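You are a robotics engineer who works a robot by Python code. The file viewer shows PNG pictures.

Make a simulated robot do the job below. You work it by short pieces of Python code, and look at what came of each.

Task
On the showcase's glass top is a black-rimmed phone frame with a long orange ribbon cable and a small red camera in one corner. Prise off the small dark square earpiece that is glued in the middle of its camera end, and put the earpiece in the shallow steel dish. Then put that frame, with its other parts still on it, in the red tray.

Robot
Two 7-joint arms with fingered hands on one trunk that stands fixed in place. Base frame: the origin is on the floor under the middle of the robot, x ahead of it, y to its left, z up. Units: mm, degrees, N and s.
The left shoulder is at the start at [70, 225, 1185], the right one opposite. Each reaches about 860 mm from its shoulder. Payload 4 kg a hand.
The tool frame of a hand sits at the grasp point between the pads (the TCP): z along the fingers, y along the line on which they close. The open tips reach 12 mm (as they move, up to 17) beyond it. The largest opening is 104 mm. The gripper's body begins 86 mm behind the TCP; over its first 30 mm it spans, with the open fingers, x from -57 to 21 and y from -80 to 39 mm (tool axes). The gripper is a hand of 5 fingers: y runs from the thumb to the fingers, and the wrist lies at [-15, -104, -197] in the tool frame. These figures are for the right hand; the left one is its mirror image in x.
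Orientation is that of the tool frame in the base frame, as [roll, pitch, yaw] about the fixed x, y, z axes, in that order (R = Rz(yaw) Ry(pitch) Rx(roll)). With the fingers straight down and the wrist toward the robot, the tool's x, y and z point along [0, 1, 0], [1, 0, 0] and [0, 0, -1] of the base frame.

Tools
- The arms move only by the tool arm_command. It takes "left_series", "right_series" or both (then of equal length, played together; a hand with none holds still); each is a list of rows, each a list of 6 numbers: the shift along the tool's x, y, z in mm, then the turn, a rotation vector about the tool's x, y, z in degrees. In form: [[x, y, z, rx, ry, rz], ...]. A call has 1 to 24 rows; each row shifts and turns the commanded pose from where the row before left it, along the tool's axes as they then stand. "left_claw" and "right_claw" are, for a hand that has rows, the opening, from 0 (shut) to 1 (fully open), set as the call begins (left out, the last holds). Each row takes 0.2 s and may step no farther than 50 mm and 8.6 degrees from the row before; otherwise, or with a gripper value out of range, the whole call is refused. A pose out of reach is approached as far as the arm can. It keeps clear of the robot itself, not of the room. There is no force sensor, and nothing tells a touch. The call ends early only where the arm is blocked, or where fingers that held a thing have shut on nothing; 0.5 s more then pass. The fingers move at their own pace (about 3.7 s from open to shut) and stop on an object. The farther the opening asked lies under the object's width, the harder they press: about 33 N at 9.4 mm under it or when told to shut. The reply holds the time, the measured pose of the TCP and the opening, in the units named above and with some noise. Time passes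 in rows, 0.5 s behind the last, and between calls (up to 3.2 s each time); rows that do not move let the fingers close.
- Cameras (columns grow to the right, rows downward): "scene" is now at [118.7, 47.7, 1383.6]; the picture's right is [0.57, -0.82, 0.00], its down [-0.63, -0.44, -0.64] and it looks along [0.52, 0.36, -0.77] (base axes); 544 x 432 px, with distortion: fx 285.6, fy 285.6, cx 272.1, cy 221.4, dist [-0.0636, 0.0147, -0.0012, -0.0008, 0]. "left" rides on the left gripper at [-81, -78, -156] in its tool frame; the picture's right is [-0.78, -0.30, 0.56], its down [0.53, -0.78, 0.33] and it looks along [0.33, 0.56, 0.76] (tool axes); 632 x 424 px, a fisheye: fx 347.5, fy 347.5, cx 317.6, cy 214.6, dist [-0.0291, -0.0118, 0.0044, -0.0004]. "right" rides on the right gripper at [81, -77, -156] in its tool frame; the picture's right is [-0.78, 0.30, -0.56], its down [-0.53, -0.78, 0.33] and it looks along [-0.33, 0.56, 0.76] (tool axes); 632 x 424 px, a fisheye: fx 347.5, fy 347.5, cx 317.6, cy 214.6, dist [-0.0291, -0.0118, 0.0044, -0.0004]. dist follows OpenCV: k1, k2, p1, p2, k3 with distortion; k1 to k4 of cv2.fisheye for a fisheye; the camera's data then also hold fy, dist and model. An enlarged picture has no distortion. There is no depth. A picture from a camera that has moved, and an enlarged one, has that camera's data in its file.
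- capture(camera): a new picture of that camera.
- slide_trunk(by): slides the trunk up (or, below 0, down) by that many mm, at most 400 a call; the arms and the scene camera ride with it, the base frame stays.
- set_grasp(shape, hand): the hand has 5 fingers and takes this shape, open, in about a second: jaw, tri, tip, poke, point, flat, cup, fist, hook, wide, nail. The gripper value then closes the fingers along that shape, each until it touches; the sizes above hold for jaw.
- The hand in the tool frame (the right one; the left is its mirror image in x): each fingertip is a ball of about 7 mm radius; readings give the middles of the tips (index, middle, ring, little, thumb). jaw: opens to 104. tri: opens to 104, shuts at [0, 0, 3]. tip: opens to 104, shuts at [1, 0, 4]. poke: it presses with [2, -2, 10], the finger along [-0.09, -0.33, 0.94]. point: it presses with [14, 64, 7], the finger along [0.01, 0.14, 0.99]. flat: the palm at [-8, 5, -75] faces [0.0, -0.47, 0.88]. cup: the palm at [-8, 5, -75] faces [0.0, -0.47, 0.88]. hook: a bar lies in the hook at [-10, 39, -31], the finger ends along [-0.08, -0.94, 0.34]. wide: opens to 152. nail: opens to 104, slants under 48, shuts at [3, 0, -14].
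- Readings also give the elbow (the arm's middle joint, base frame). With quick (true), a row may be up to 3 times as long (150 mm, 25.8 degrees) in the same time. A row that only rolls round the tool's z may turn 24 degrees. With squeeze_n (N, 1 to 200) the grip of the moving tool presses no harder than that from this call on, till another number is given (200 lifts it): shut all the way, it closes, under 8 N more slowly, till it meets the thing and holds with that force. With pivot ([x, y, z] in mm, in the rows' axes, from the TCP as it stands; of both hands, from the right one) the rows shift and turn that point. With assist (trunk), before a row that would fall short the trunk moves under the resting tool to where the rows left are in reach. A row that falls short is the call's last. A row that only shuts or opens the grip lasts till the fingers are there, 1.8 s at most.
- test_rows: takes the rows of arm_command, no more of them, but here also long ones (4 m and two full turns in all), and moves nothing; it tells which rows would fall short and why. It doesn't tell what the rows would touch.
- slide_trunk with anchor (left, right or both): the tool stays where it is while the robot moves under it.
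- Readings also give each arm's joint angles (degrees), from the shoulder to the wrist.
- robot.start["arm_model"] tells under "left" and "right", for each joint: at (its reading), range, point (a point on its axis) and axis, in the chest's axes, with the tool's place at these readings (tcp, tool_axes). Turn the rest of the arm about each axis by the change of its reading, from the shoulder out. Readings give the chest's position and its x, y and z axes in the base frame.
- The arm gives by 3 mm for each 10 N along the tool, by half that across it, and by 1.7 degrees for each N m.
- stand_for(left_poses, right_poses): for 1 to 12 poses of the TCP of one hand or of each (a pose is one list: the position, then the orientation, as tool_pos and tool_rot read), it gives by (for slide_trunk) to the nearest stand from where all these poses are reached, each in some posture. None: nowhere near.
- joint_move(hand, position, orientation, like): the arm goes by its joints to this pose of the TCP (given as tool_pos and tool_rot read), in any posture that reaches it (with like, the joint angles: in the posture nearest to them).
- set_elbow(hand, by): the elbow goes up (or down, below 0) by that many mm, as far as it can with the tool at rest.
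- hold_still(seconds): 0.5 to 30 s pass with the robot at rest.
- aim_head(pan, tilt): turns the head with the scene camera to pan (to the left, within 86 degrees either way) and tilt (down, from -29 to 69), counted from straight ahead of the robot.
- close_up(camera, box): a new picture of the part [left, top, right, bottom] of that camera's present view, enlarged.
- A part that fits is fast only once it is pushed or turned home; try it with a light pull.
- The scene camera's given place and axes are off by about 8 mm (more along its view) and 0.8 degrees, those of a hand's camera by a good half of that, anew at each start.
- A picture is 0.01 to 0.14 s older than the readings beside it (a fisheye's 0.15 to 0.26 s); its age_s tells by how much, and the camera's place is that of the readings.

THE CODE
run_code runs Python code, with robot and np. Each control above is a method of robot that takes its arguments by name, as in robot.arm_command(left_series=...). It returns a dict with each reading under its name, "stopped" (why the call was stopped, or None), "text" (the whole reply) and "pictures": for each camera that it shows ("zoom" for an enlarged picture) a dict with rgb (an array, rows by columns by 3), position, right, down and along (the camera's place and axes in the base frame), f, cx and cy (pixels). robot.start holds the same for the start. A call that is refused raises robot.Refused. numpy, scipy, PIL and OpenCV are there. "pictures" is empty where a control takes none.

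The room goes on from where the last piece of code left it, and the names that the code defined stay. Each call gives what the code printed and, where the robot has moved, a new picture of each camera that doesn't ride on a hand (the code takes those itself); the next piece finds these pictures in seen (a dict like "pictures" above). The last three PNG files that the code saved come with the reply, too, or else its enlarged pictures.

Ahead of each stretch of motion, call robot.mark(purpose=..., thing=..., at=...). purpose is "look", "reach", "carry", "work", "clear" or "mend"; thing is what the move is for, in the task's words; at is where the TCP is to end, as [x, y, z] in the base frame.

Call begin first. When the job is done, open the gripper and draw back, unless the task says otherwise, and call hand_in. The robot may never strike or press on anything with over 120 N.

Request:
begin()

```text
The code runs in /workdir/runs/start0.
time_s: 0.0
left_tool_pos: [269.8, 405.9, 1279.4]
left_tool_rot: [179.9, 0.0, 90.0]
left_gripper_width: 104.0
left_shape: jaw
left_fingertips: [[-6.4, 58.2, 2.8], [11.9, 58.9, 3.1], [27.7, 60.2, -0.1], [43.1, 56.2, -18.7], [-0.5, -58.5, 2.1]]
left_joint angles: [59.2, 121.0, -8.1, 118.0, 123.0, -90.4, 19.8]
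left_elbow: [-63.7, 508.4, 1286.4]
right_tool_pos: [498.2, 43.3, 1256.0]
right_tool_rot: [179.9, 0.1, 89.9]
right_gripper_width: 103.5
right_shape: jaw
right_fingertips: [[6.7, 58.0, 3.0], [-11.1, 59.0, 4.2], [-28.9, 58.3, 0.1], [-42.9, 56.4, -19.3], [-0.8, -59.3, 2.4]]
right_joint angles: [119.9, 9.9, -77.4, 87.2, -97.7, 100.9, -104.1]
right_elbow: [349.9, -260.3, 1351.6]
trunk travel left (down, up): [-680.0, 260.0]
chest position: [0.0, 0.7, 1184.4]
chest axes: [[1.0, 0.0, -0.0001], [0.0, 1.0, -0.0002], [0.0001, 0.0002, 1.0]]
head pan, tilt: [34.7, 50.3]
at 0 s; pictures: scene
```

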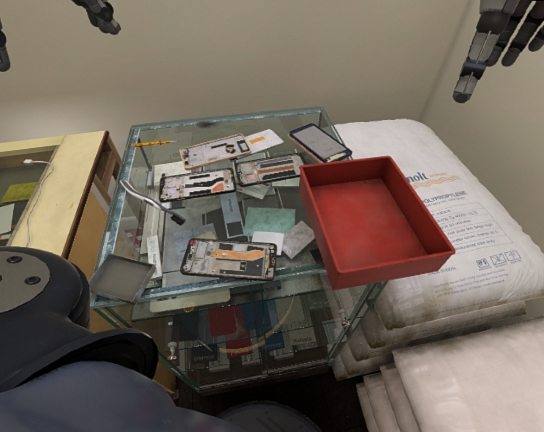

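```python
from PIL import Image
import json
print({k:v for k,v in robot.start.items() if k not in('pictures','text')})
p=robot.start['pictures']['scene']; print({k:v for k,v in p.items() if k!='rgb'})
def save(pic,name,s=1):
    im=Image.fromarray(np.asarray(pic['rgb']).astype(np.uint8))
    if s!=1: im=im.resize((int(im.width*s),int(im.height*s)),Image.LANCZOS)
    im.save(name)
r=robot.close_up(camera='scene',box=[80,90,380,320]); save(r['pictures']['zoom'],'a.png')
r=robot.close_up(camera='scene',box=[170,215,290,305]); save(r['pictures']['zoom'],'b.png');zb=r['pictures']['zoom']; print({k:v for k,v in zb.items() if k!='rgb'}, zb['rgb'].shape)
r=robot.close_up(camera='scene',box=[150,120,310,220]); save(r['pictures']['zoom'],'c.png')
```

```text
{'stopped': None, 'time_s': 0.0, 'left_tool_pos': [269.8, 405.9, 1279.4], 'left_tool_rot': [179.9, 0.0, 90.0], 'left_gripper_width': 104.0, 'left_shape': 'jaw', 'left_fingertips': [[-6.4, 58.2, 2.8], [11.9, 58.9, 3.1], [27.7, 60.2, -0.1], [43.1, 56.2, -18.7], [-0.5, -58.5, 2.1]], 'left_joint angles': [59.2, 121.0, -8.1, 118.0, 123.0, -90.4, 19.8], 'left_elbow': [-63.7, 508.4, 1286.4], 'right_tool_pos': [498.2, 43.3, 1256.0], 'right_tool_rot': [179.9, 0.1, 89.9], 'right_gripper_width': 103.5, 'right_shape': 'jaw', 'right_fingertips': [[6.7, 58.0, 3.0], [-11.1, 59.0, 4.2], [-28.9, 58.3, 0.1], [-42.9, 56.4, -19.3], [-0.8, -59.3, 2.4]], 'right_joint angles': [119.9, 9.9, -77.4, 87.2, -97.7, 100.9, -104.1], 'right_elbow': [349.9, -260.3, 1351.6], 'trunk travel left (down, up)': [-680.0, 260.0], 'chest position': [0.0, 0.7, 1184.4], 'chest axes': [[1.0, 0.0, -0.0001], [0.0, 1.0, -0.0002], [0.0001, 0.0002, 1.0]], 'head pan, tilt': [34.7, 50.3], 'arm_model': {'left': {'at': [59.21, 121.04, -8.09, 118.02, 122.99, -90.44, 19.77], 'range':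 [[-66.0, 170.0], [-23.0, 147.0], [-147.0, 147.0], [2.0, 144.0], [-164.0, 164.0], [-115.0, 115.0], [-172.0, 172.0]], 'point': [[69.9, 154.8, 0.1], [69.9, 224.8, 0.1], [26.0, 309.6, 26.3], [-64.1, 509.0, 103.0], [7.9, 491.2, 171.9], [165.3, 419.8, 292.5], [198.4, 419.8, 248.6]], 'axis': [[0.0, -1.0, -0.0002], [0.5118, -0.0002, 0.8591], [0.443, -0.8567, -0.2641], [0.6567, 0.5106, -0.5549], [-0.7469, 0.3385, -0.5723], [-0.27, -0.9409, -0.2042], [-0.6019, -0.0006, 0.7986]], 'slides': [False, False, False, False, False, False, False], 'tcp': [269.8, 405.0, 95.3], 'tool_axes': [[-0.0001, 1.0, 0.0007], [1.0, 0.0001, 0.0001], [0.0001, 0.0007, -1.0]]}, 'right': {'at': [119.88, 9.86, -77.43, 87.16, -97.68, 100.91, -104.12], 'range': [[-66.0, 170.0], [-23.0, 147.0], [-147.0, 147.0], [2.0, 144.0], [-164.0, 164.0], [-115.0, 115.0], [-172.0, 172.0]], 'point': [[69.9, -155.2, 0.0], [69.9, -225.2, 0.0], [154.4, -242.2, 48.6], [352.5, -262.5, 167.5], [377.3, -172.4, 206.4], [393.9, 28.2, 268.8], [427.0, 28.2, 224.9]], 'axis': [[0.0, -1.0, -0.0002], [0.4983, 0.0002, -0.867], [0.8542, -0.1713, 0.491], [-0.5187, -0.2145, 0.8276], [0.0787, 0.9519, 0.2961], [-0.7743, 0.2454, -0.5832], [0.6016, -0.0002, -0.7988]], 'slides': [False, False, False, False, False, False, False], 'tcp': [498.3, 43.2, 71.5], 'tool_axes': [[0.0014, 1.0, 0.0008], [1.0, -0.0014, -0.0002], [-0.0002, 0.0008, -1.0]]}}}
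{'position': array([ 118.7,   47.7, 1383.6]), 'right': array([ 5.693e-01, -8.221e-01,  1.000e-04]), 'down': array([-0.6329, -0.4383, -0.6383]), 'along': array([ 0.5248,  0.3633, -0.7698]), 'f': 285.6, 'cx': 272.1, 'cy': 221.4, 'fy': 285.6, 'dist': array([-0.0636,  0.0147, -0.0012, -0.0008,  0.    ]), 'model': 'radial', 'age_s': 0.031}
{'position': array([ 118.7,   47.7, 1383.6]), 'right': array([ 5.693e-01, -8.221e-01,  1.000e-04]), 'down': array([-0.6329, -0.4383, -0.6383]), 'along': array([ 0.5248,  0.3633, -0.7698]), 'f': 1279.2, 'cx': 463.1, 'cy': 41.9, 'age_s': 0.031} (435, 544, 3)
at 0 s; pictures: a.png, b.png, c.png
```

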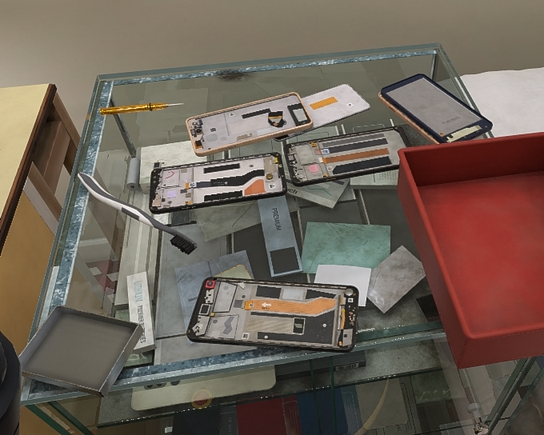

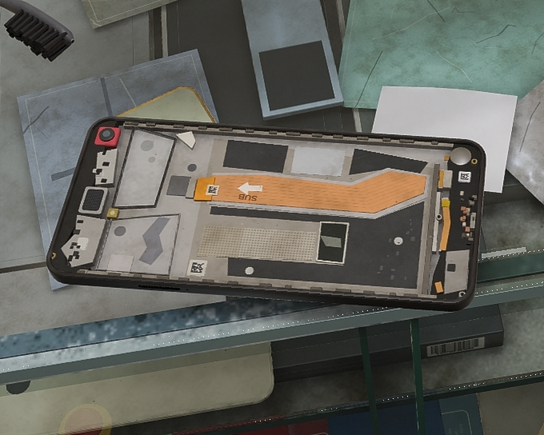

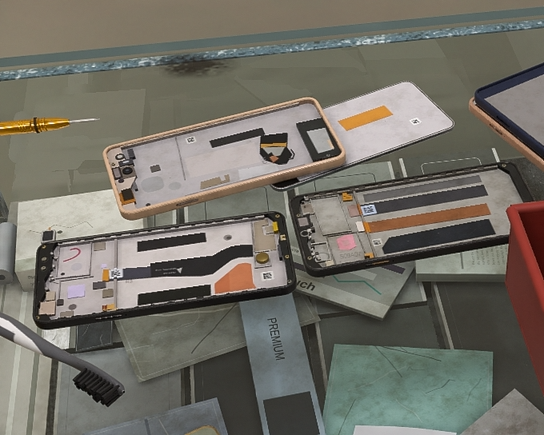

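```python
r=robot.close_up(camera='scene',box=[175,232,225,280]); z1=r['pictures']['zoom']; save(z1,'a.png',1.5)
L0=robot.capture(camera='left')['pictures']['left']; save(L0,'b.png',1.5)
R0=robot.capture(camera='right')['pictures']['right']; save(R0,'c.png',1.5)
def meta(p): return {k:v for k,v in p.items() if k!='rgb'}
print(meta(z1),meta(L0),meta(R0))
```

```text
{'position': array([ 118.7,   47.7, 1383.6]), 'right': array([ 5.693e-01, -8.221e-01,  1.000e-04]), 'down': array([-0.6329, -0.4383, -0.6383]), 'along': array([ 0.5248,  0.3633, -0.7698]), 'f': 2553.8, 'cx': 921.2, 'cy': -94.7, 'age_s': 0.031} {'position': array([ 193. ,  323.1, 1433.7]), 'right': array([-0.2968, -0.776 , -0.5565]), 'down': array([-0.777 ,  0.535 , -0.3317]), 'along': array([ 0.5551,  0.334 , -0.7617]), 'f': 347.5, 'cx': 317.6, 'cy': 214.6, 'fy': 347.5, 'dist': array([-0.0291, -0.0118,  0.0044, -0.0004]), 'model': 'fisheye', 'age_s': 0.231} {'position': array([ 421.5,  126.3, 1410.1]), 'right': array([ 0.2957, -0.7771,  0.5556]), 'down': array([-0.7773, -0.5338, -0.3329]), 'along': array([ 0.5552, -0.3335, -0.7619]), 'f': 347.5, 'cx': 317.6, 'cy': 214.6, 'fy': 347.5, 'dist': array([-0.0291, -0.0118,  0.0044, -0.0004]), 'model': 'fisheye', 'age_s': 0.162}
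at 0 s; pictures: a.png, b.png, c.png
```

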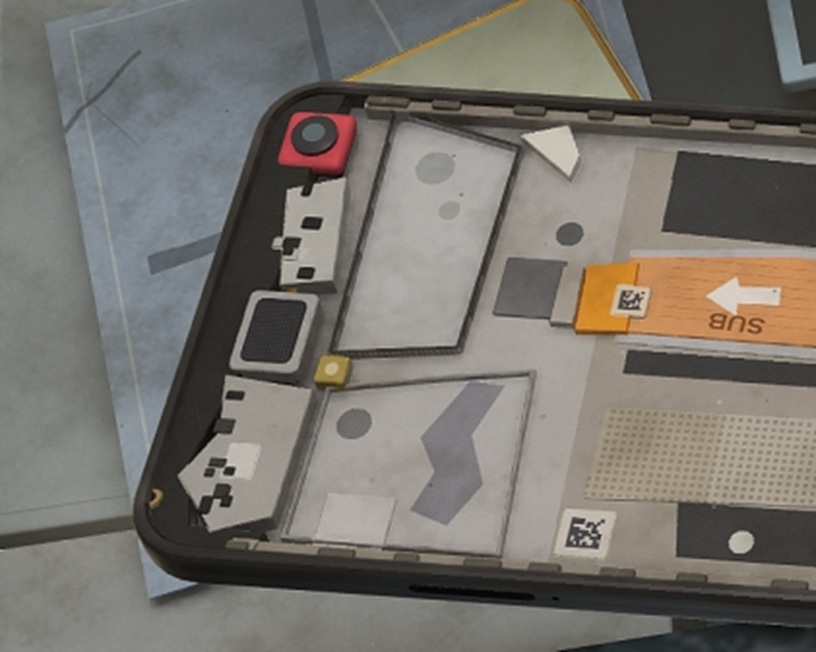

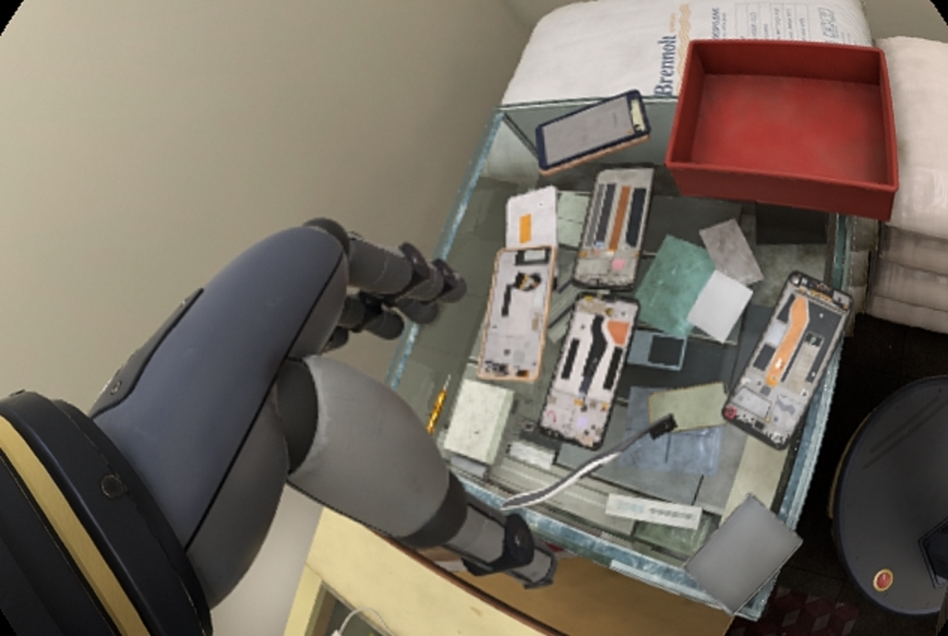

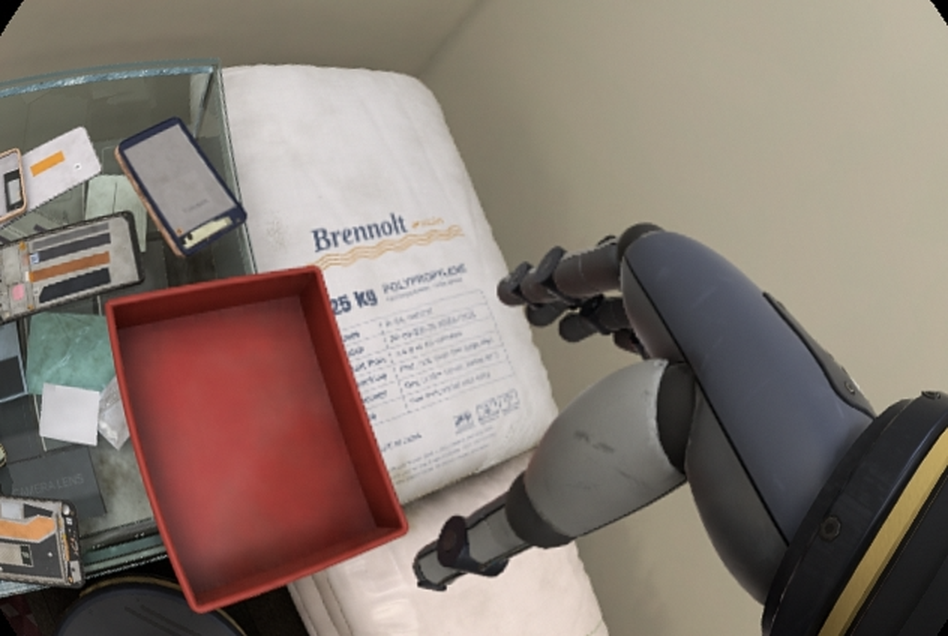

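```python
import cv2
from scipy.spatial.transform import Rotation as Rot
def ray(p,u,v):
    if 'dist' in p and p.get('dist') is not None:
        K=np.array([[p['f'],0,p['cx']],[0,p.get('fy',p['f']),p['cy']],[0,0,1.]])
        pt=np.array([[[u,v]]],float)
        if p['model']=='fisheye': x,y=cv2.fisheye.undistortPoints(pt,K,np.array(p['dist'],float))[0,0]
        else: x,y=cv2.undistortPoints(pt,K,np.array(p['dist'],float))[0,0]
    else:
        x=(u-p['cx'])/p['f']; y=(v-p['cy'])/p['f']
    d=np.array(p['right'])*x+np.array(p['down'])*y+np.array(p['along'])
    return np.array(p['position'],float), d/np.linalg.norm(d)
def proj(p,X):
    X=np.atleast_2d(np.array(X,float))-np.array(p['position'])
    c=np.stack([X@np.array(p['right']),X@np.array(p['down']),X@np.array(p['along'])],1)
    K=np.array([[p['f'],0,p['cx']],[0,p.get('fy',p['f']),p['cy']],[0,0,1.]])
    if 'dist' in p and p.get('dist') is not None:
        if p['model']=='fisheye': o=cv2.fisheye.projectPoints(c[None],np.zeros(3),np.zeros(3),K,np.array(p['dist'],float))[0][0]
        else: o=cv2.projectPoints(c,np.zeros(3),np.zeros(3),K,np.array(p['dist'],float))[0][:,0]
        return o
    return np.stack([c[:,0]/c[:,2]*p['f']+p['cx'],c[:,1]/c[:,2]*p['f']+p['cy']],1)
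def tri(*rays):
    A=np.zeros((3,3));b=np.zeros(3)
    for o,d in rays:
        M=np.eye(3)-np.outer(d,d);A+=M;b+=M@o
    X=np.linalg.solve(A,b)
    return X,[round(float(np.linalg.norm(np.cross(X-o,d))),2) for o,d in rays]
def onz(p,u,v,z):
    o,d=ray(p,u,v); return o+d*(z-o[2])/d[2]
np.set_printoptions(precision=2,suppress=True,linewidth=150)
def zoom(cam,box,name,s=1.5):
    z=robot.close_up(camera=cam,box=[int(round(b)) for b in box])['pictures']['zoom']; save(z,name,s); return z
zl=zoom('left',[455,170,595,310],'a.png',2); print(zl['rgb'].shape)
zl2=zoom('left',[470,245,550,305],'b.png',1.5)
zr=zoom('right',[0,300,110,410],'c.png',2)
```

```text
(632, 632, 3)
at 0 s; pictures: a.png, b.png, c.png
```

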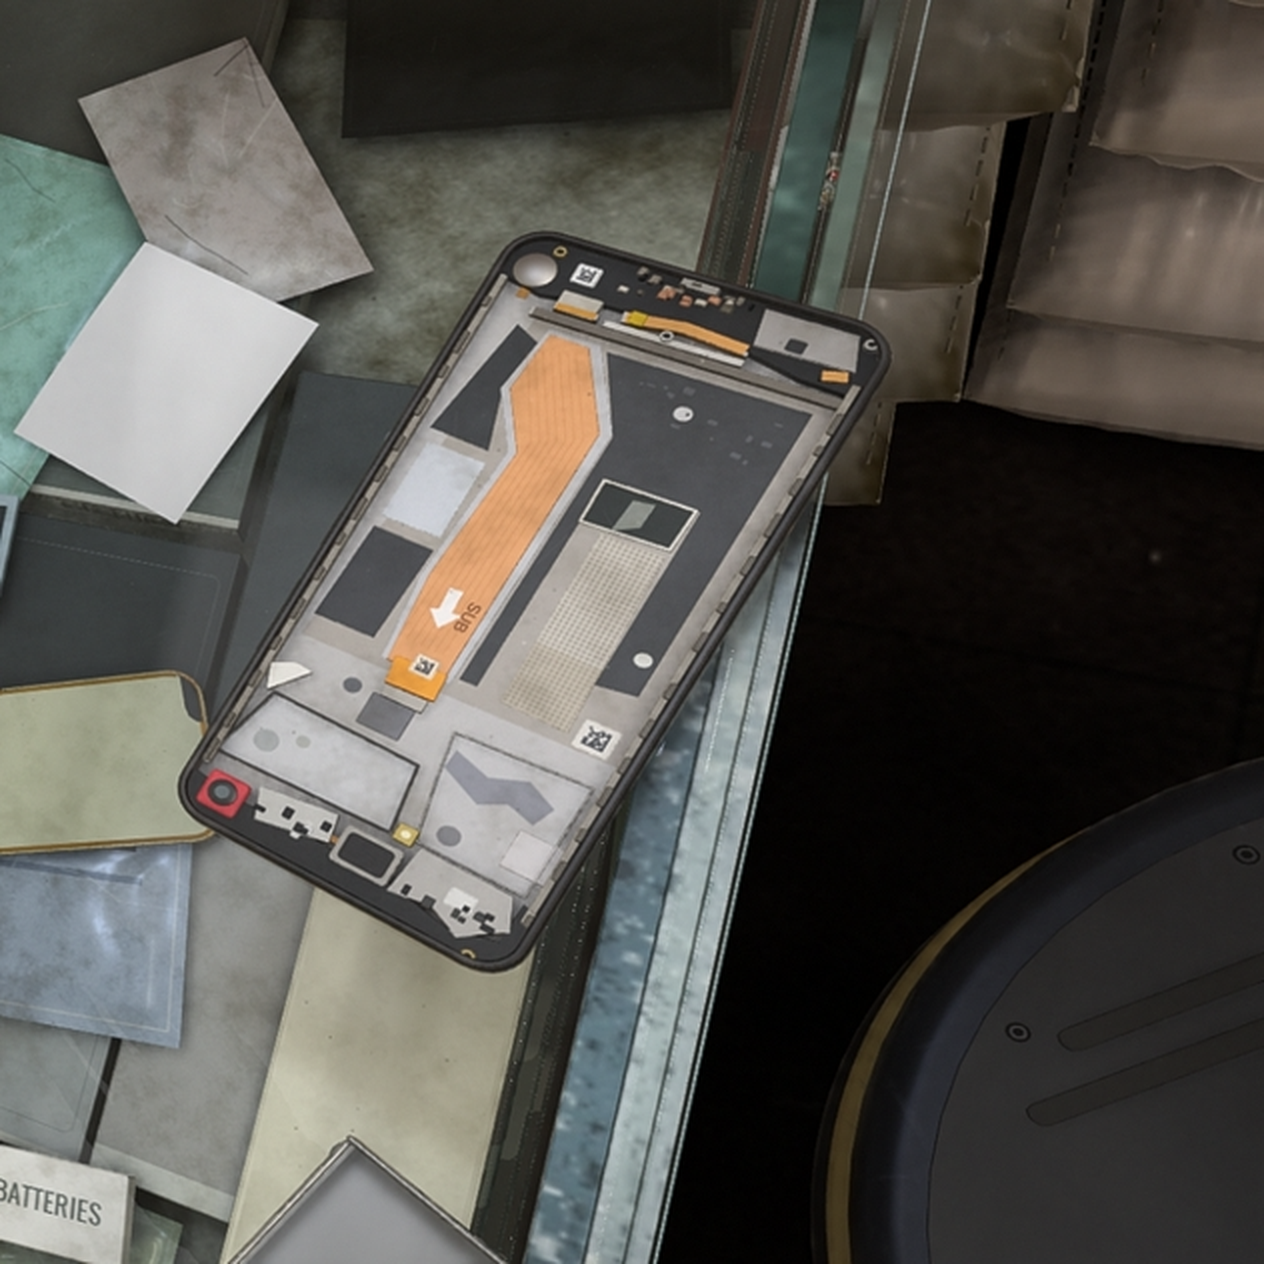

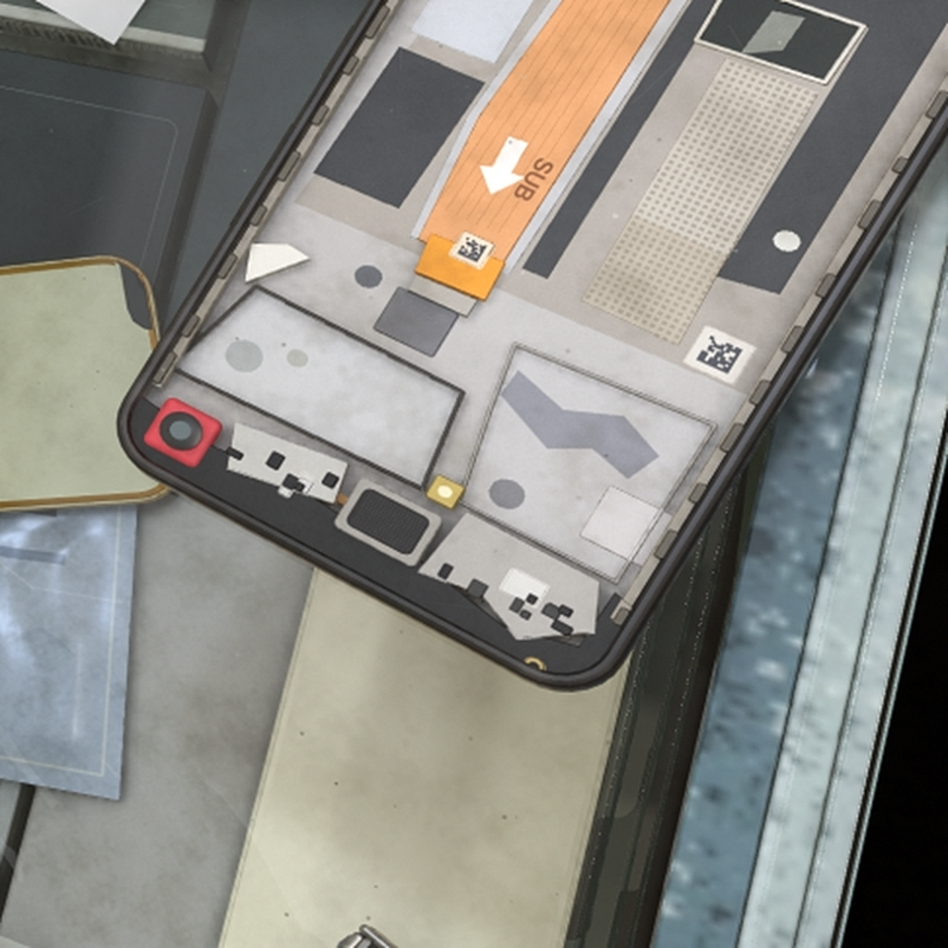

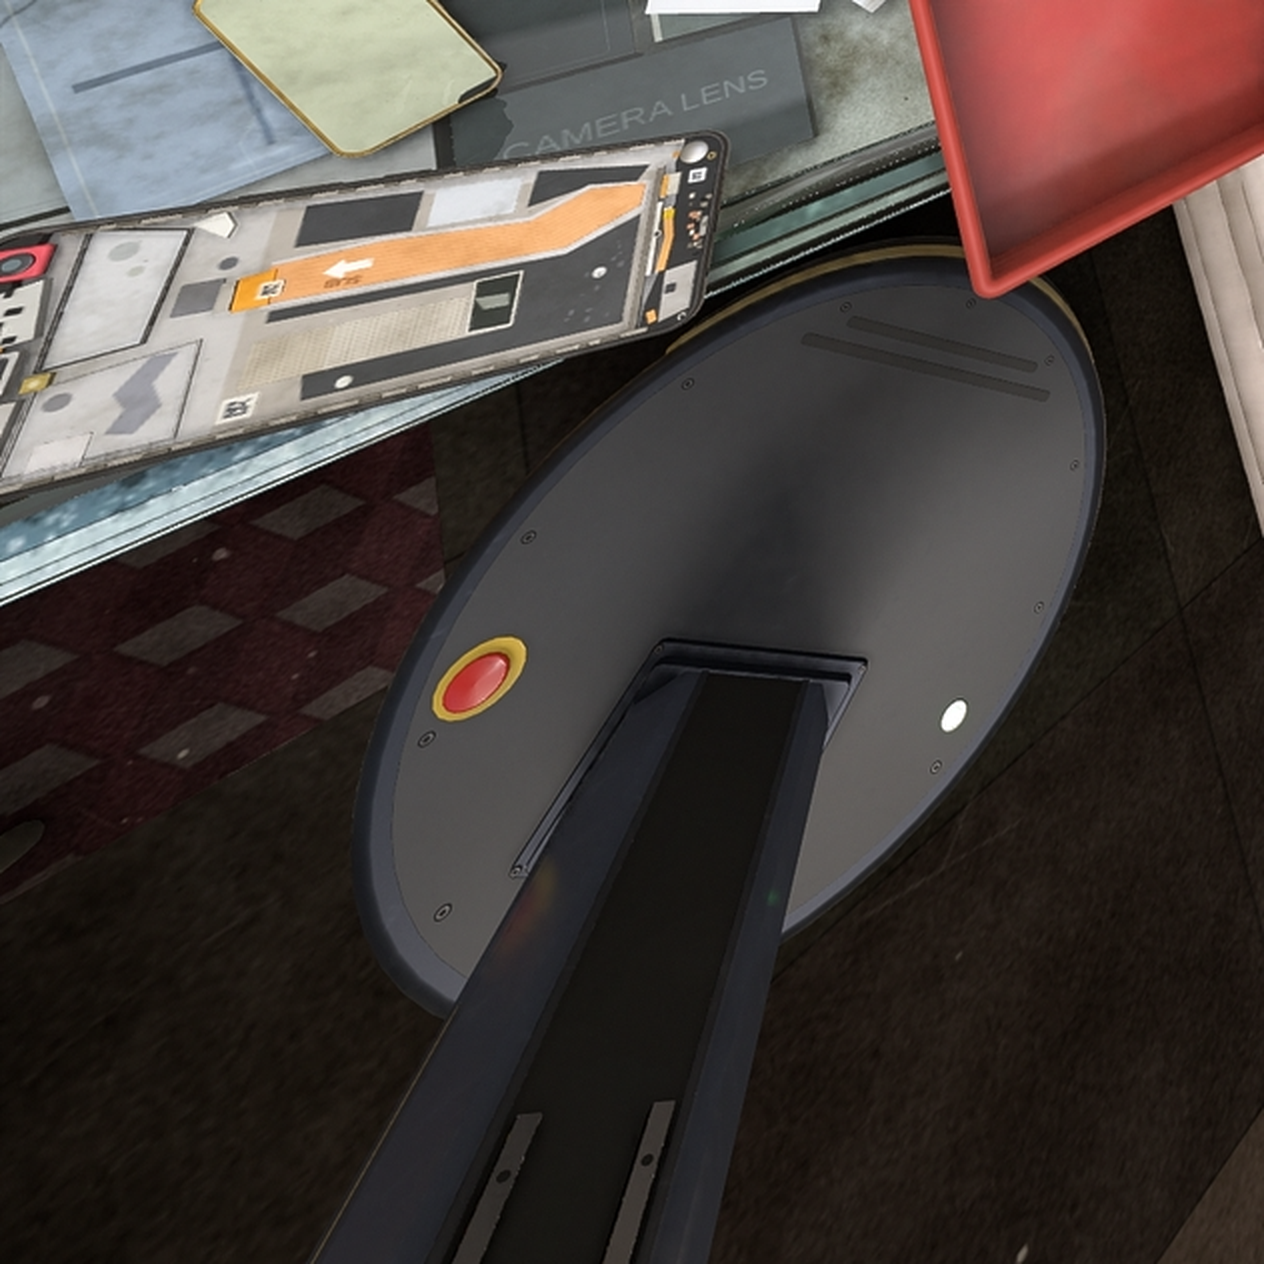

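```python
def rs(p,u,v,s): return ray(p,(u+.5)/s-.5,(v+.5)/s-.5)
def ozs(p,u,v,s,z): return onz(p,(u+.5)/s-.5,(v+.5)/s-.5,z)
pts={'dot1':((682,413),(599,272),(398.5,240.5)),'dot2':((643,660),(344,381),(249.5,270.5)),'qr':((424,665),(269,289),(213,189)),'gold':((405,833),(35,382),(113,213)),'lens':((223,792),(13,264),(107,134.5)),'qr2':((586,275),(697,175),(464.5,177)),'qr3':((596,738),(238,408),(198.5,267.5))}
for k,(a,b,c) in pts.items():
    ra,rb,rc=rs(zl,*a,2),rs(zr,*b,2),rs(zb,*c,1)
    print(k,tri(ra,rb,rc),'LR',tri(ra,rb),'LS',tri(ra,rc),'RS',tri(rb,rc))
zd=zoom('scene',[75,235,175,315],'a.png',1.5)
zd2=zoom('left',[440,315,550,424],'b.png',1.2)
zt=zoom('scene',[280,140,470,300],'c.png',1.5)
```

```text
dot1 (array([322.34, 208.13, 951.54]), [4.03, 5.96, 9.13]) LR (array([325.67, 204.25, 949.26]), [1.58, 1.58]) LS (array([317.68, 210.4 , 961.8 ]), [5.56, 5.56]) RS (array([321.16, 210.67, 944.57]), [7.11, 7.11])
dot2 (array([279.63, 246.28, 951.69]), [4.45, 6.29, 9.85]) LR (array([283.19, 242.44, 948.83]), [1.58, 1.58]) LS (array([275.56, 247.72, 963.06]), [6.07, 6.07]) RS (array([277.66, 249.79, 944.02]), [7.55, 7.55])
qr (array([298.2 , 281.18, 954.04]), [4.35, 6.21, 9.66]) LR (array([301.79, 277.6 , 951.02]), [1.59, 1.59]) LS (array([293.68, 281.76, 965.63]), [5.89, 5.89]) RS (array([296.56, 285.27, 946.36]), [7.41, 7.41])
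gold (array([267.87, 305.34, 954.22]), [4.8, 6.33, 10.19]) LR (array([271.65, 301.81, 951.16]), [1.62, 1.62]) LS (array([263.91, 305.25, 966.33]), [6.4, 6.4]) RS (array([265.5 , 310.26, 945.92]), [7.64, 7.64])
lens (array([292.13, 332.07, 957.1 ]), [4.45, 6.41, 10.01]) LR (array([295.85, 328.79, 953.43]), [1.52, 1.52]) LS (array([287.37, 331.17, 969.87]), [6.01, 6.01]) RS (array([290.39, 337.42, 948.97]), [7.63, 7.63])
qr2 (array([359.68, 203.3 , 953.74]), [3.66, 5.74, 8.67]) LR (array([362.92, 199.51, 951.45]), [1.41, 1.41]) LS (array([354.28, 205.58, 963.74]), [5.12, 5.12]) RS (array([359.2 , 205.69, 947.03]), [6.81, 6.81])
qr3 (array([269.38, 262.95, 952.05]), [4.56, 6.27, 9.82]) LR (array([272.94, 259.26, 949.16]), [1.75, 1.75]) LS (array([265.69, 264.07, 963.19]), [6.15, 6.15]) RS (array([267.13, 266.62, 944.54]), [7.51, 7.51])
at 0 s; pictures: a.png, b.png, c.png
```

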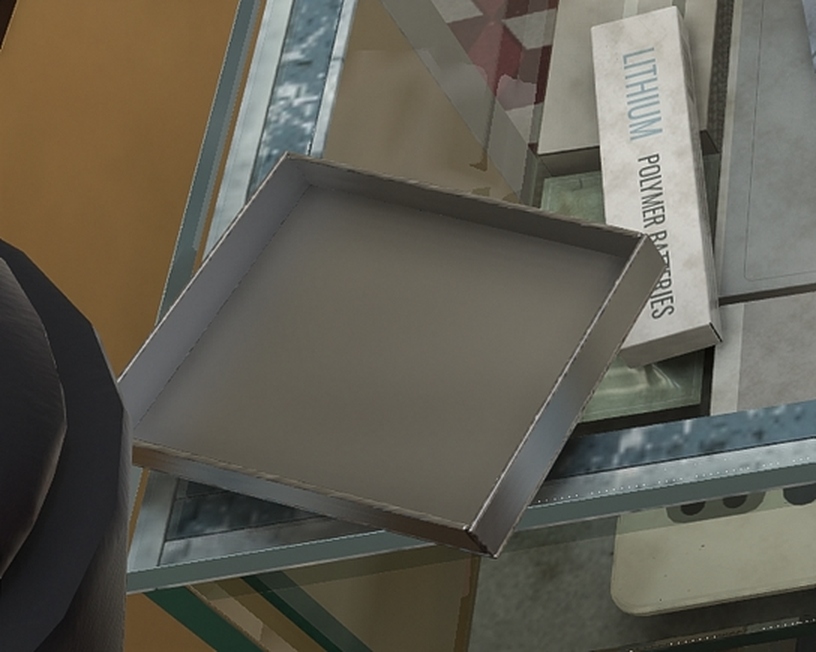

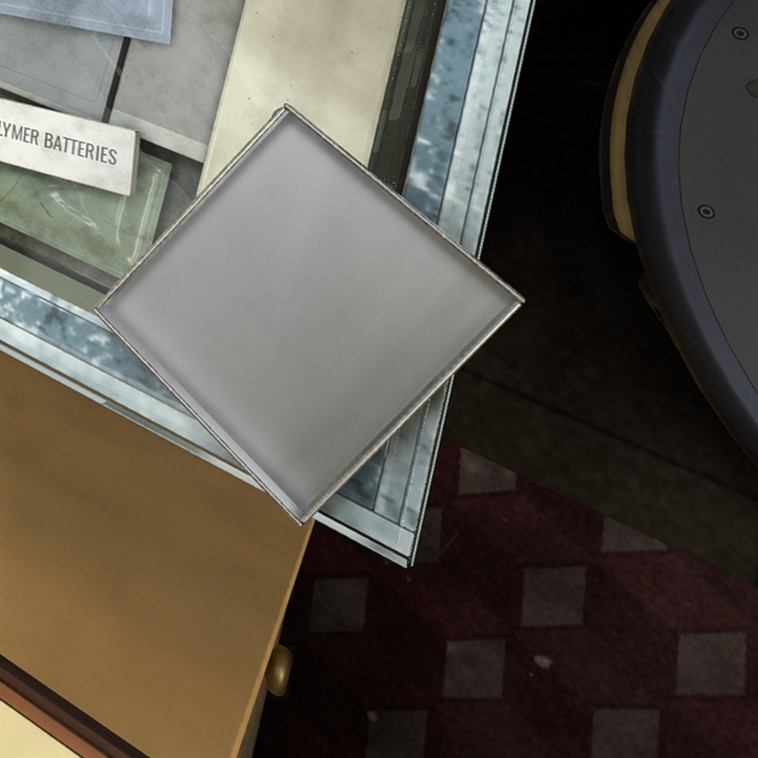

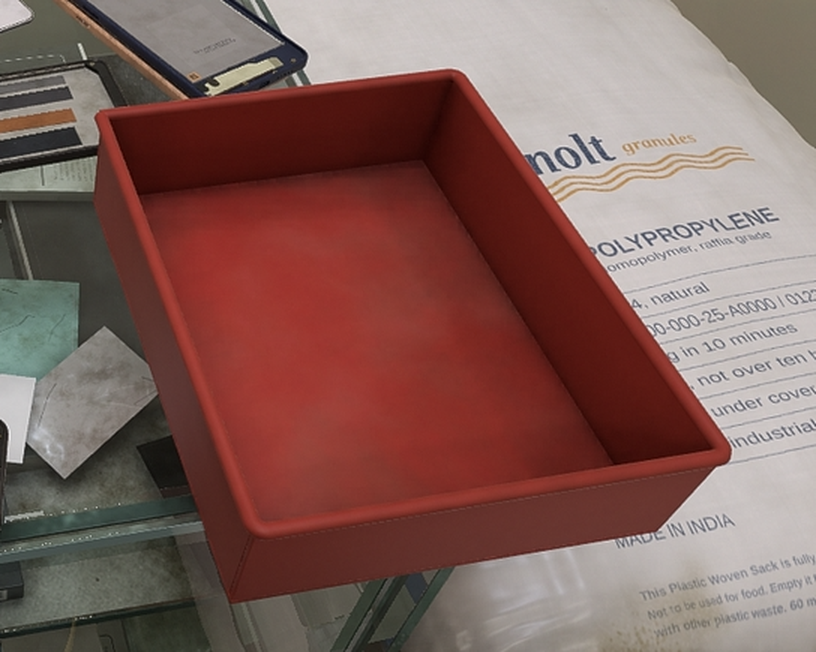

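```python
def ortho(p,z,x0,x1,y0,y1,res,name=None,grid=50):
    # image: up = +x, left = +y
    xs=np.arange(x1,x0,-res); ys=np.arange(y1,y0,-res)
    X,Y=np.meshgrid(xs,ys,indexing='ij')
    P=np.stack([X.ravel(),Y.ravel(),np.full(X.size,z)],1)
    uv=proj(p,P).reshape(X.shape+(2,)).astype(np.float32)
    im=cv2.remap(np.ascontiguousarray(p['rgb']).astype(np.uint8),uv[...,0],uv[...,1],cv2.INTER_CUBIC)
    if grid:
        ov=im.copy()
        for gx in np.arange(np.ceil(x0/grid)*grid,x1,grid):
            r=int(round((x1-gx)/res)); cv2.line(ov,(0,r),(im.shape[1],r),(0,255,255),1)
        for gy in np.arange(np.ceil(y0/grid)*grid,y1,grid):
            c=int(round((y1-gy)/res)); cv2.line(ov,(c,0),(c,im.shape[0]),(0,255,255),1)
        im=cv2.addWeighted(im,.7,ov,.3,0)
        for gx in np.arange(np.ceil(x0/grid)*grid,x1,grid):
            r=int(round((x1-gx)/res)); cv2.putText(im,'x%g'%gx,(2,r-2),0,.4,(255,255,0),1)
        for gy in np.arange(np.ceil(y0/grid)*grid,y1,grid):
            c=int(round((y1-gy)/res)); cv2.putText(im,'y%g'%gy,(c+2,12),0,.4,(255,255,0),1)
    if name: Image.fromarray(im).save(name)
    return im
zLa=robot.close_up(camera='left',box=[270,10,632,424])['pictures']['zoom']
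zRa=robot.close_up(camera='right',box=[0,120,300,424])['pictures']['zoom']
ortho(zLa,947,130,680,-80,560,.6,'a.png'); ortho(zRa,947,130,680,-80,560,.6,'b.png')
# tray rim corners
for a,b in [((668,165),(109,302)),((690,42),(318,268)),((884,48),(407,532)),((897,188),(197,611))]:
    print(tri(rs(L0,*a,1.5),rs(R0,*b,1.5)))
print('glass far corner',tri(rs(L0,500,105,1.5),rs(R0,218,61,1.5)))
for u,v in [(287,106),(523,300),(301,523),(96,310)]: print(ozs(zd2,u,v,1.2,960))
```

```text
(array([ 531.16,  248.22, 1005.76]), [0.02, 0.02])
(array([ 667.46,  113.95, 1005.79]), [1.6, 1.6])
(array([ 492.56,  -56.82, 1013.07]), [0.86, 0.86])
(array([ 360.22,   76.08, 1007.77]), [0.7, 0.7])
glass far corner (array([854.6 , 366.73, 956.08]), [0.11, 0.11])
[221.7  347.45 960.  ]
[157.56 322.8  960.  ]
[126.03 405.57 960.  ]
[189.95 430.24 960.  ]
at 0 s; pictures: a.png, b.png
```

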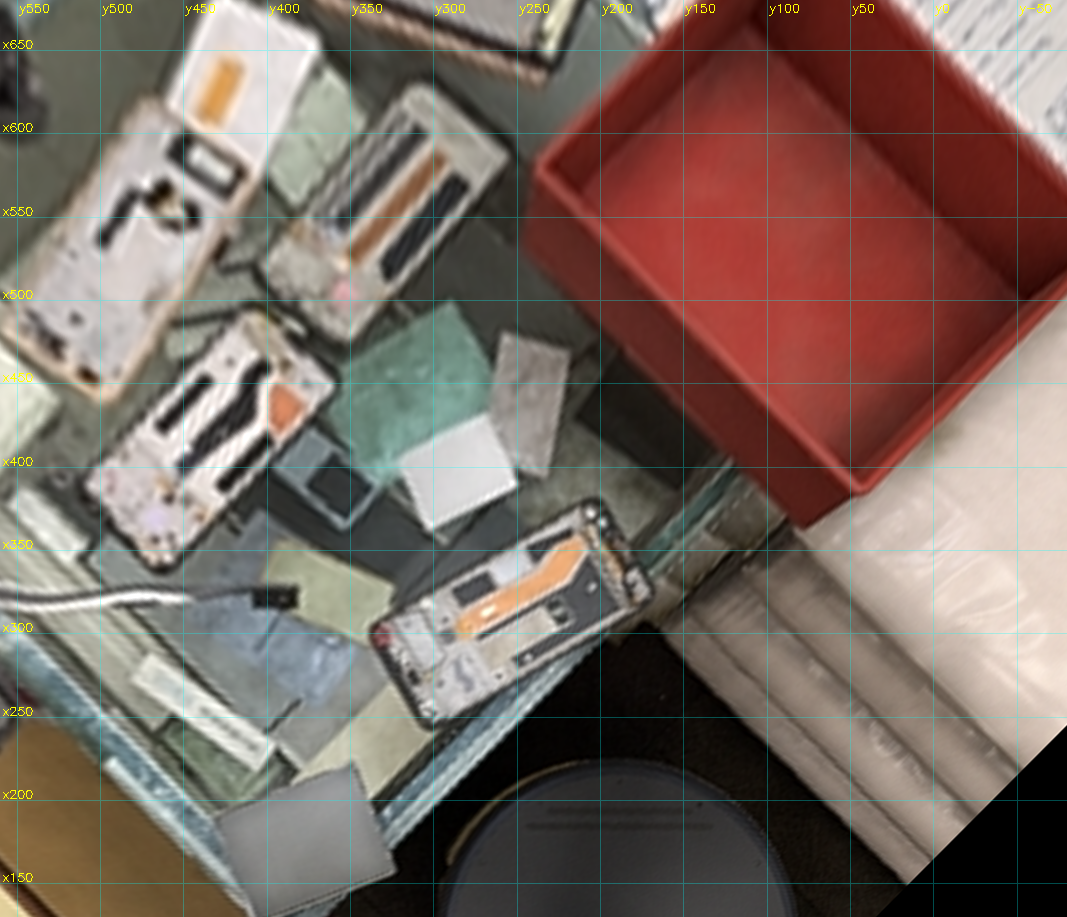

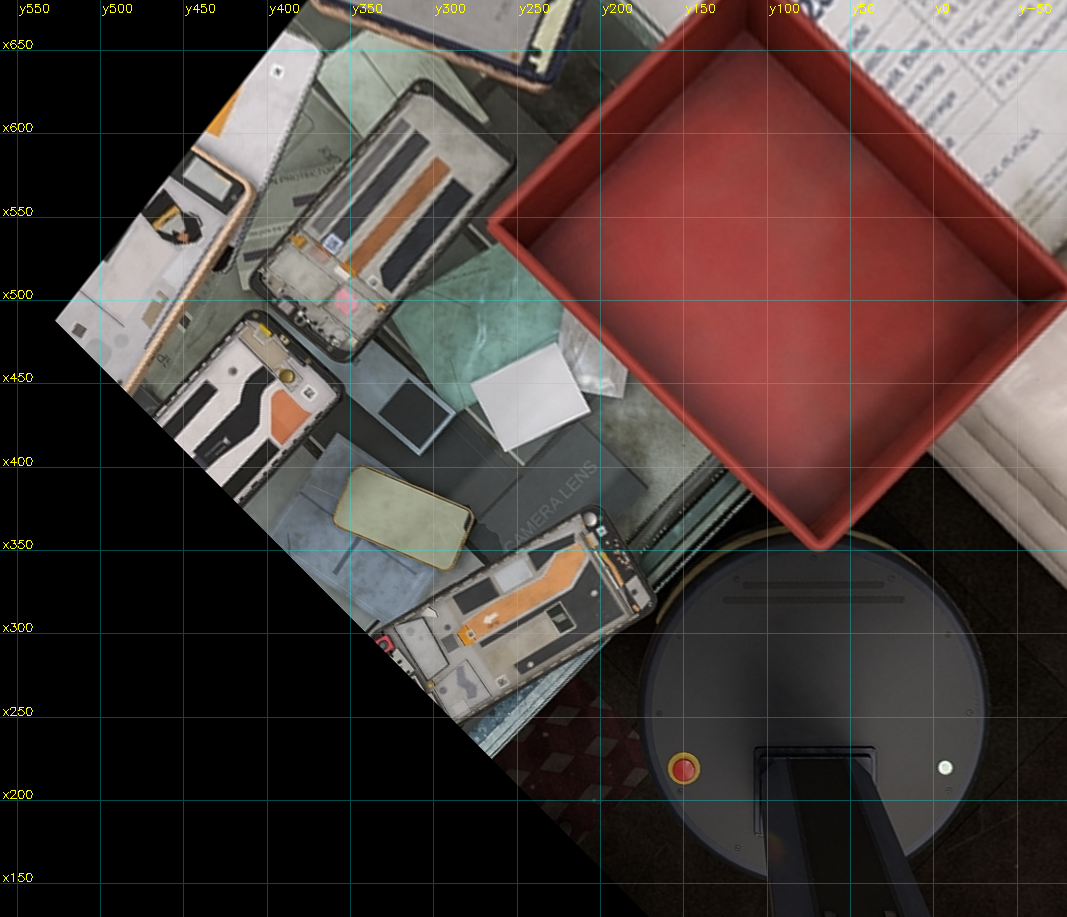

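```python
zs1=zoom('scene',[172,222,263,294],'s1.png',2.5)
zs2=zoom('scene',[200,222,291,294],'s2.png',2.5)
print(meta(zs1))
zs3=zoom('scene',[180,247,204,267],'a.png',2)
zl3=zoom('left',[488,275,514,297],'b.png',1.5)
zs4=zoom('scene',[250,262,284,290],'c.png',2)
print(meta(zs3),meta(zl3))
```

```text
{'position': array([ 118.7,   47.7, 1383.6]), 'right': array([ 0.57, -0.82,  0.  ]), 'down': array([-0.63, -0.44, -0.64]), 'along': array([ 0.52,  0.36, -0.77]), 'f': 1686.2, 'cx': 597.7, 'cy': -1.5, 'age_s': 0.031}
{'position': array([ 118.7,   47.7, 1383.6]), 'right': array([ 0.57, -0.82,  0.  ]), 'down': array([-0.63, -0.44, -0.64]), 'along': array([ 0.52,  0.36, -0.77]), 'f': 4213.7, 'cx': 1461.0, 'cy': -311.8, 'age_s': 0.031} {'position': array([ 193. ,  323.1, 1433.7]), 'right': array([-0.3 , -0.78, -0.56]), 'down': array([-0.78,  0.54, -0.33]), 'along': array([ 0.56,  0.33, -0.76]), 'f': 2357.6, 'cx': -1104.6, 'cy': -238.2, 'age_s': 0.231}
at 0 s; pictures: a.png, b.png, c.png
```

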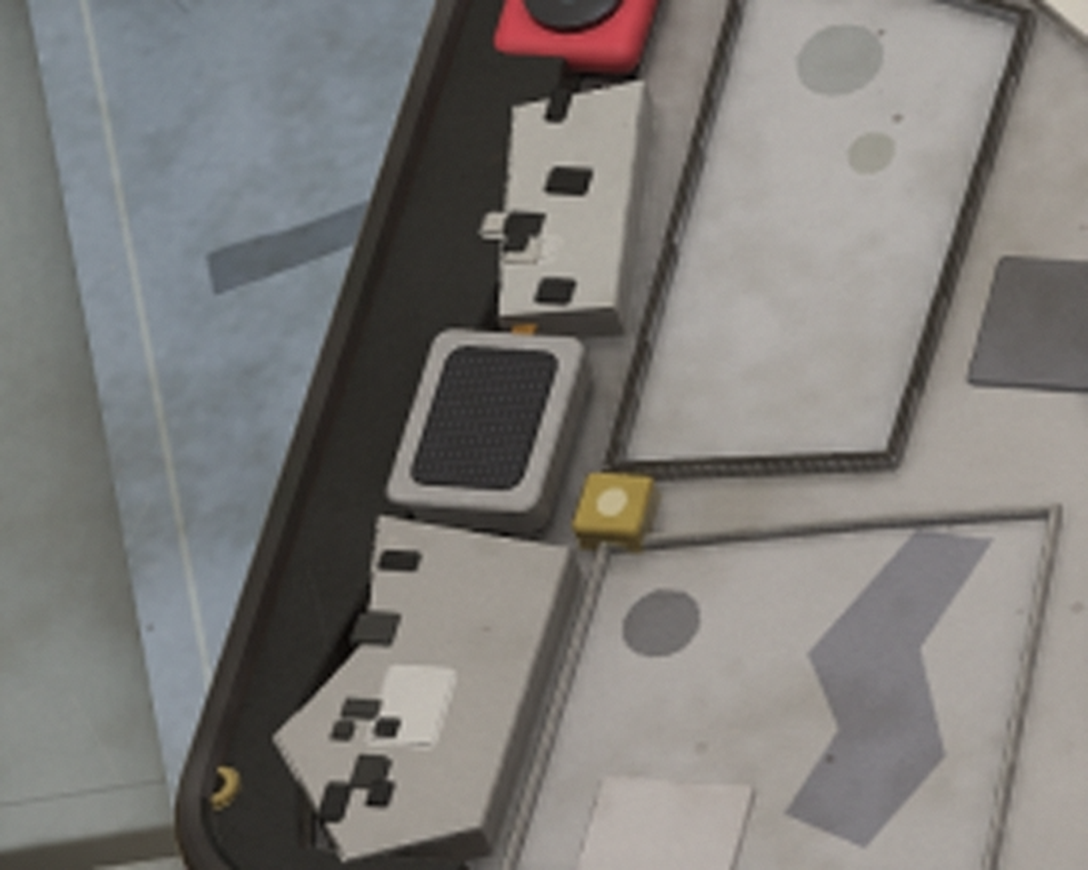

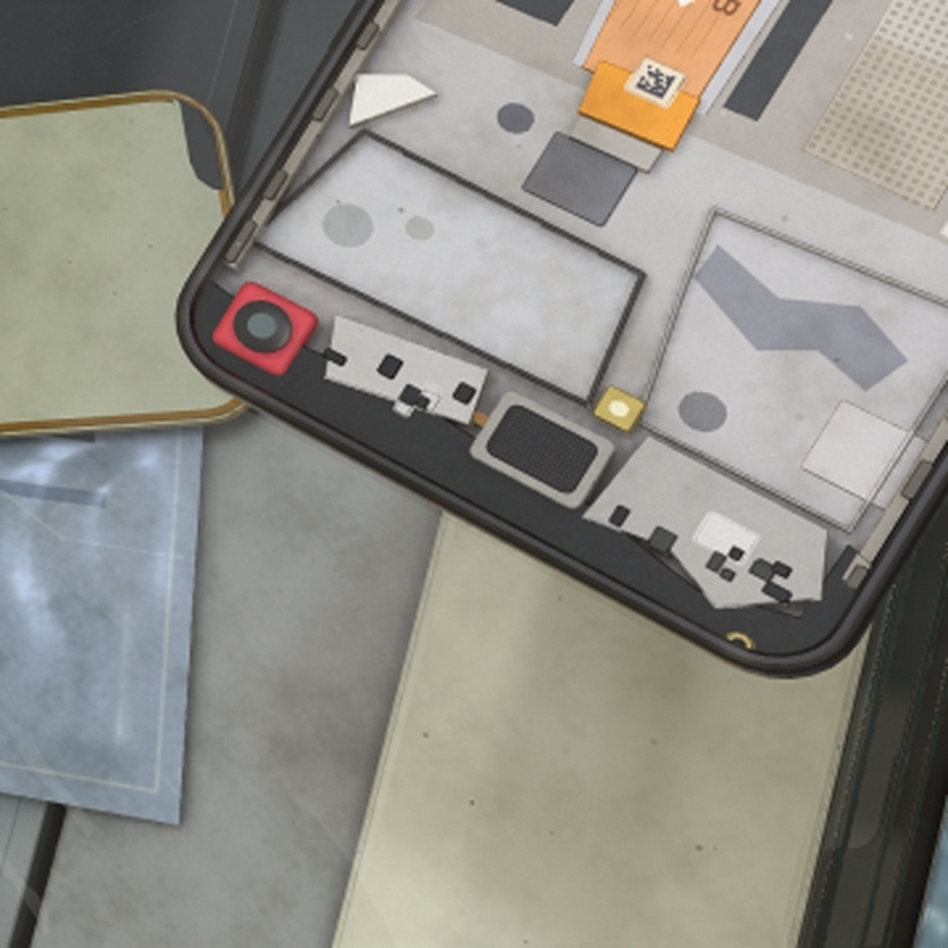

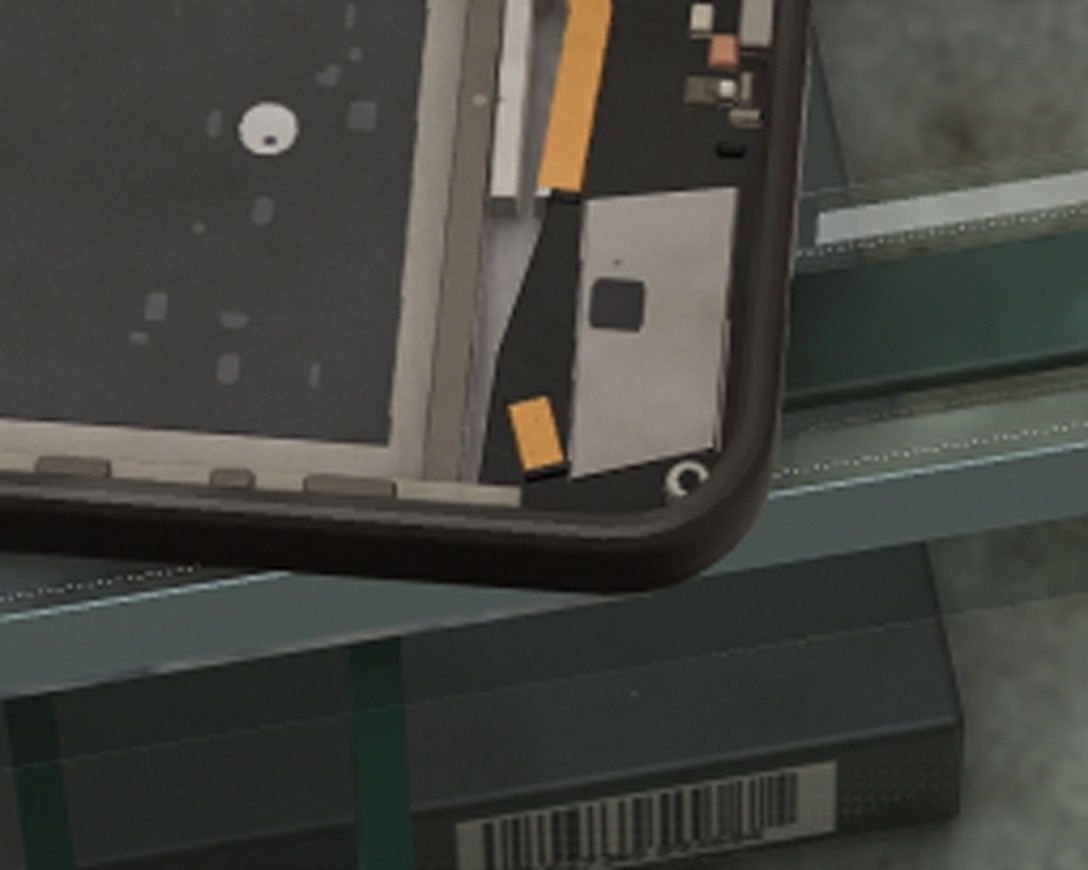

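```python
from scipy.optimize import least_squares
def adj(p,x):
    q=dict(p); Rm=Rot.from_rotvec(np.radians(x[3:6])).as_matrix()
    q['position']=np.array(p['position'])+x[:3]
    for k in('right','down','along'): q[k]=Rm@np.array(p[k])
    return q
# flat floor marks
flat=[((zl3,348,225,1.5),(zs3,840,60,2)),((zl3,420,228,1.5),(zs3,871,153,2)),((zl3,702,411,1.5),(zs3,661,623,2)),((zl3,868,391,1.5),(zs3,864,847,2)),((zl3,908,359,1.5),(zs3,864,847,2)),((zl3,716,244,1.5),(zs3,993,540,2)),((zl3,757,349,1.5),(zs3,807,654,2)),((zl3,865,307,1.5),(zs3,946,755,2)),
((zl,682,413,2),(zs4,268,128,2)),((zl,643,660,2),(zb,249.5,270.5,1)),((zl,812,413,2),(zs4,388,443,2)),((zl,377,636,2),(zb,286,167.5,1)),((zl,315,614,2),(zb,222,166.5,1))]
flat[3]=((zl3,868,391,1.5),(zs3,785,813,2))
flat=flat[:11]
def res(x):
    r=[]
    for a,b in flat:
        r+=list((ozs(*a,950)-ozs(adj(b[0],x),*b[1:],950))[:2]/.1)
    return r+list(x[:3]/8)+list(x[3:]/.8)
so=least_squares(res,np.zeros(6)); xs_=so.x; print(xs_,np.array(res(xs_))*.1)
up={'ear inner-far':((506,390),(587,337)),'ear outer-far':((467,453),(438,327)),'ear outer-near':((579,509),(383,506)),'ear inner-near':((618,446),(538,517)),'mesh c':((542,449),(485,418)),'gold':((618,408),(611,502)),'plate1':((487,369),(618,308)),'plate1b':((336,316),(644,80)),'plate2':((648,436),(571,546)),'plate2b':((584,516),(378,515)),'plate2c':((715,608),(273,738)),'plate2d':((826,536),(483,829)),'brass':((740,645),(218,787)),'blk':((619,516),(399,559))}
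for k,(a,b) in up.items(): print(k,tri(rs(zl3,*a,1.5),rs(adj(zs3,xs_),*b,2)))
ortho(zl,954,230,390,160,350,.16,'a.png',10)
ortho(zl3,953,240,305,275,345,.07,'b.png',5)
ortho(adj(zs3,xs_),953,240,305,275,345,.07,'c.png',5)
```

```text
[12.38 -6.81 -8.16 -0.11 -0.16  0.18] [-0.06 -0.01 -0.07 -0.04  0.11  0.09 -0.09 -0.07  0.18 -0.03  0.11  0.24  0.18  0.01 -0.3  -0.21  0.01  0.   -0.07  0.05  0.01 -0.04  0.15 -0.09
 -0.1  -0.01 -0.02  0.02]
ear inner-far (array([279.05, 311.77, 953.08]), [0.17, 0.17])
ear outer-far (array([274.5 , 319.23, 953.5 ]), [0.0, 0.0])
ear outer-near (array([264.04, 312.88, 953.37]), [0.2, 0.2])
ear inner-near (array([268.69, 305.5 , 952.49]), [0.09, 0.09])
mesh c (array([271.53, 312.34, 953.49]), [0.02, 0.02])
gold (array([272.26, 303.14, 951.81]), [0.06, 0.06])
plate1 (array([281.97, 312.14, 952.4 ]), [0.03, 0.03])
plate1b (array([294.54, 322.46, 952.76]), [0.15, 0.15])
plate2 (array([268.28, 302.32, 952.78]), [0.09, 0.09])
plate2b (array([263.35, 312.83, 953.15]), [0.05, 0.05])
plate2c (array([249.48, 307.25, 952.5 ]), [0.07, 0.07])
plate2d (array([251.97, 293.53, 951.83]), [0.3, 0.3])
brass (array([245.25, 307.36, 952.68]), [0.05, 0.05])
blk (array([261.93, 309.79, 952.93]), [0.01, 0.01])
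at 0 s; pictures: a.png, b.png, c.png
```

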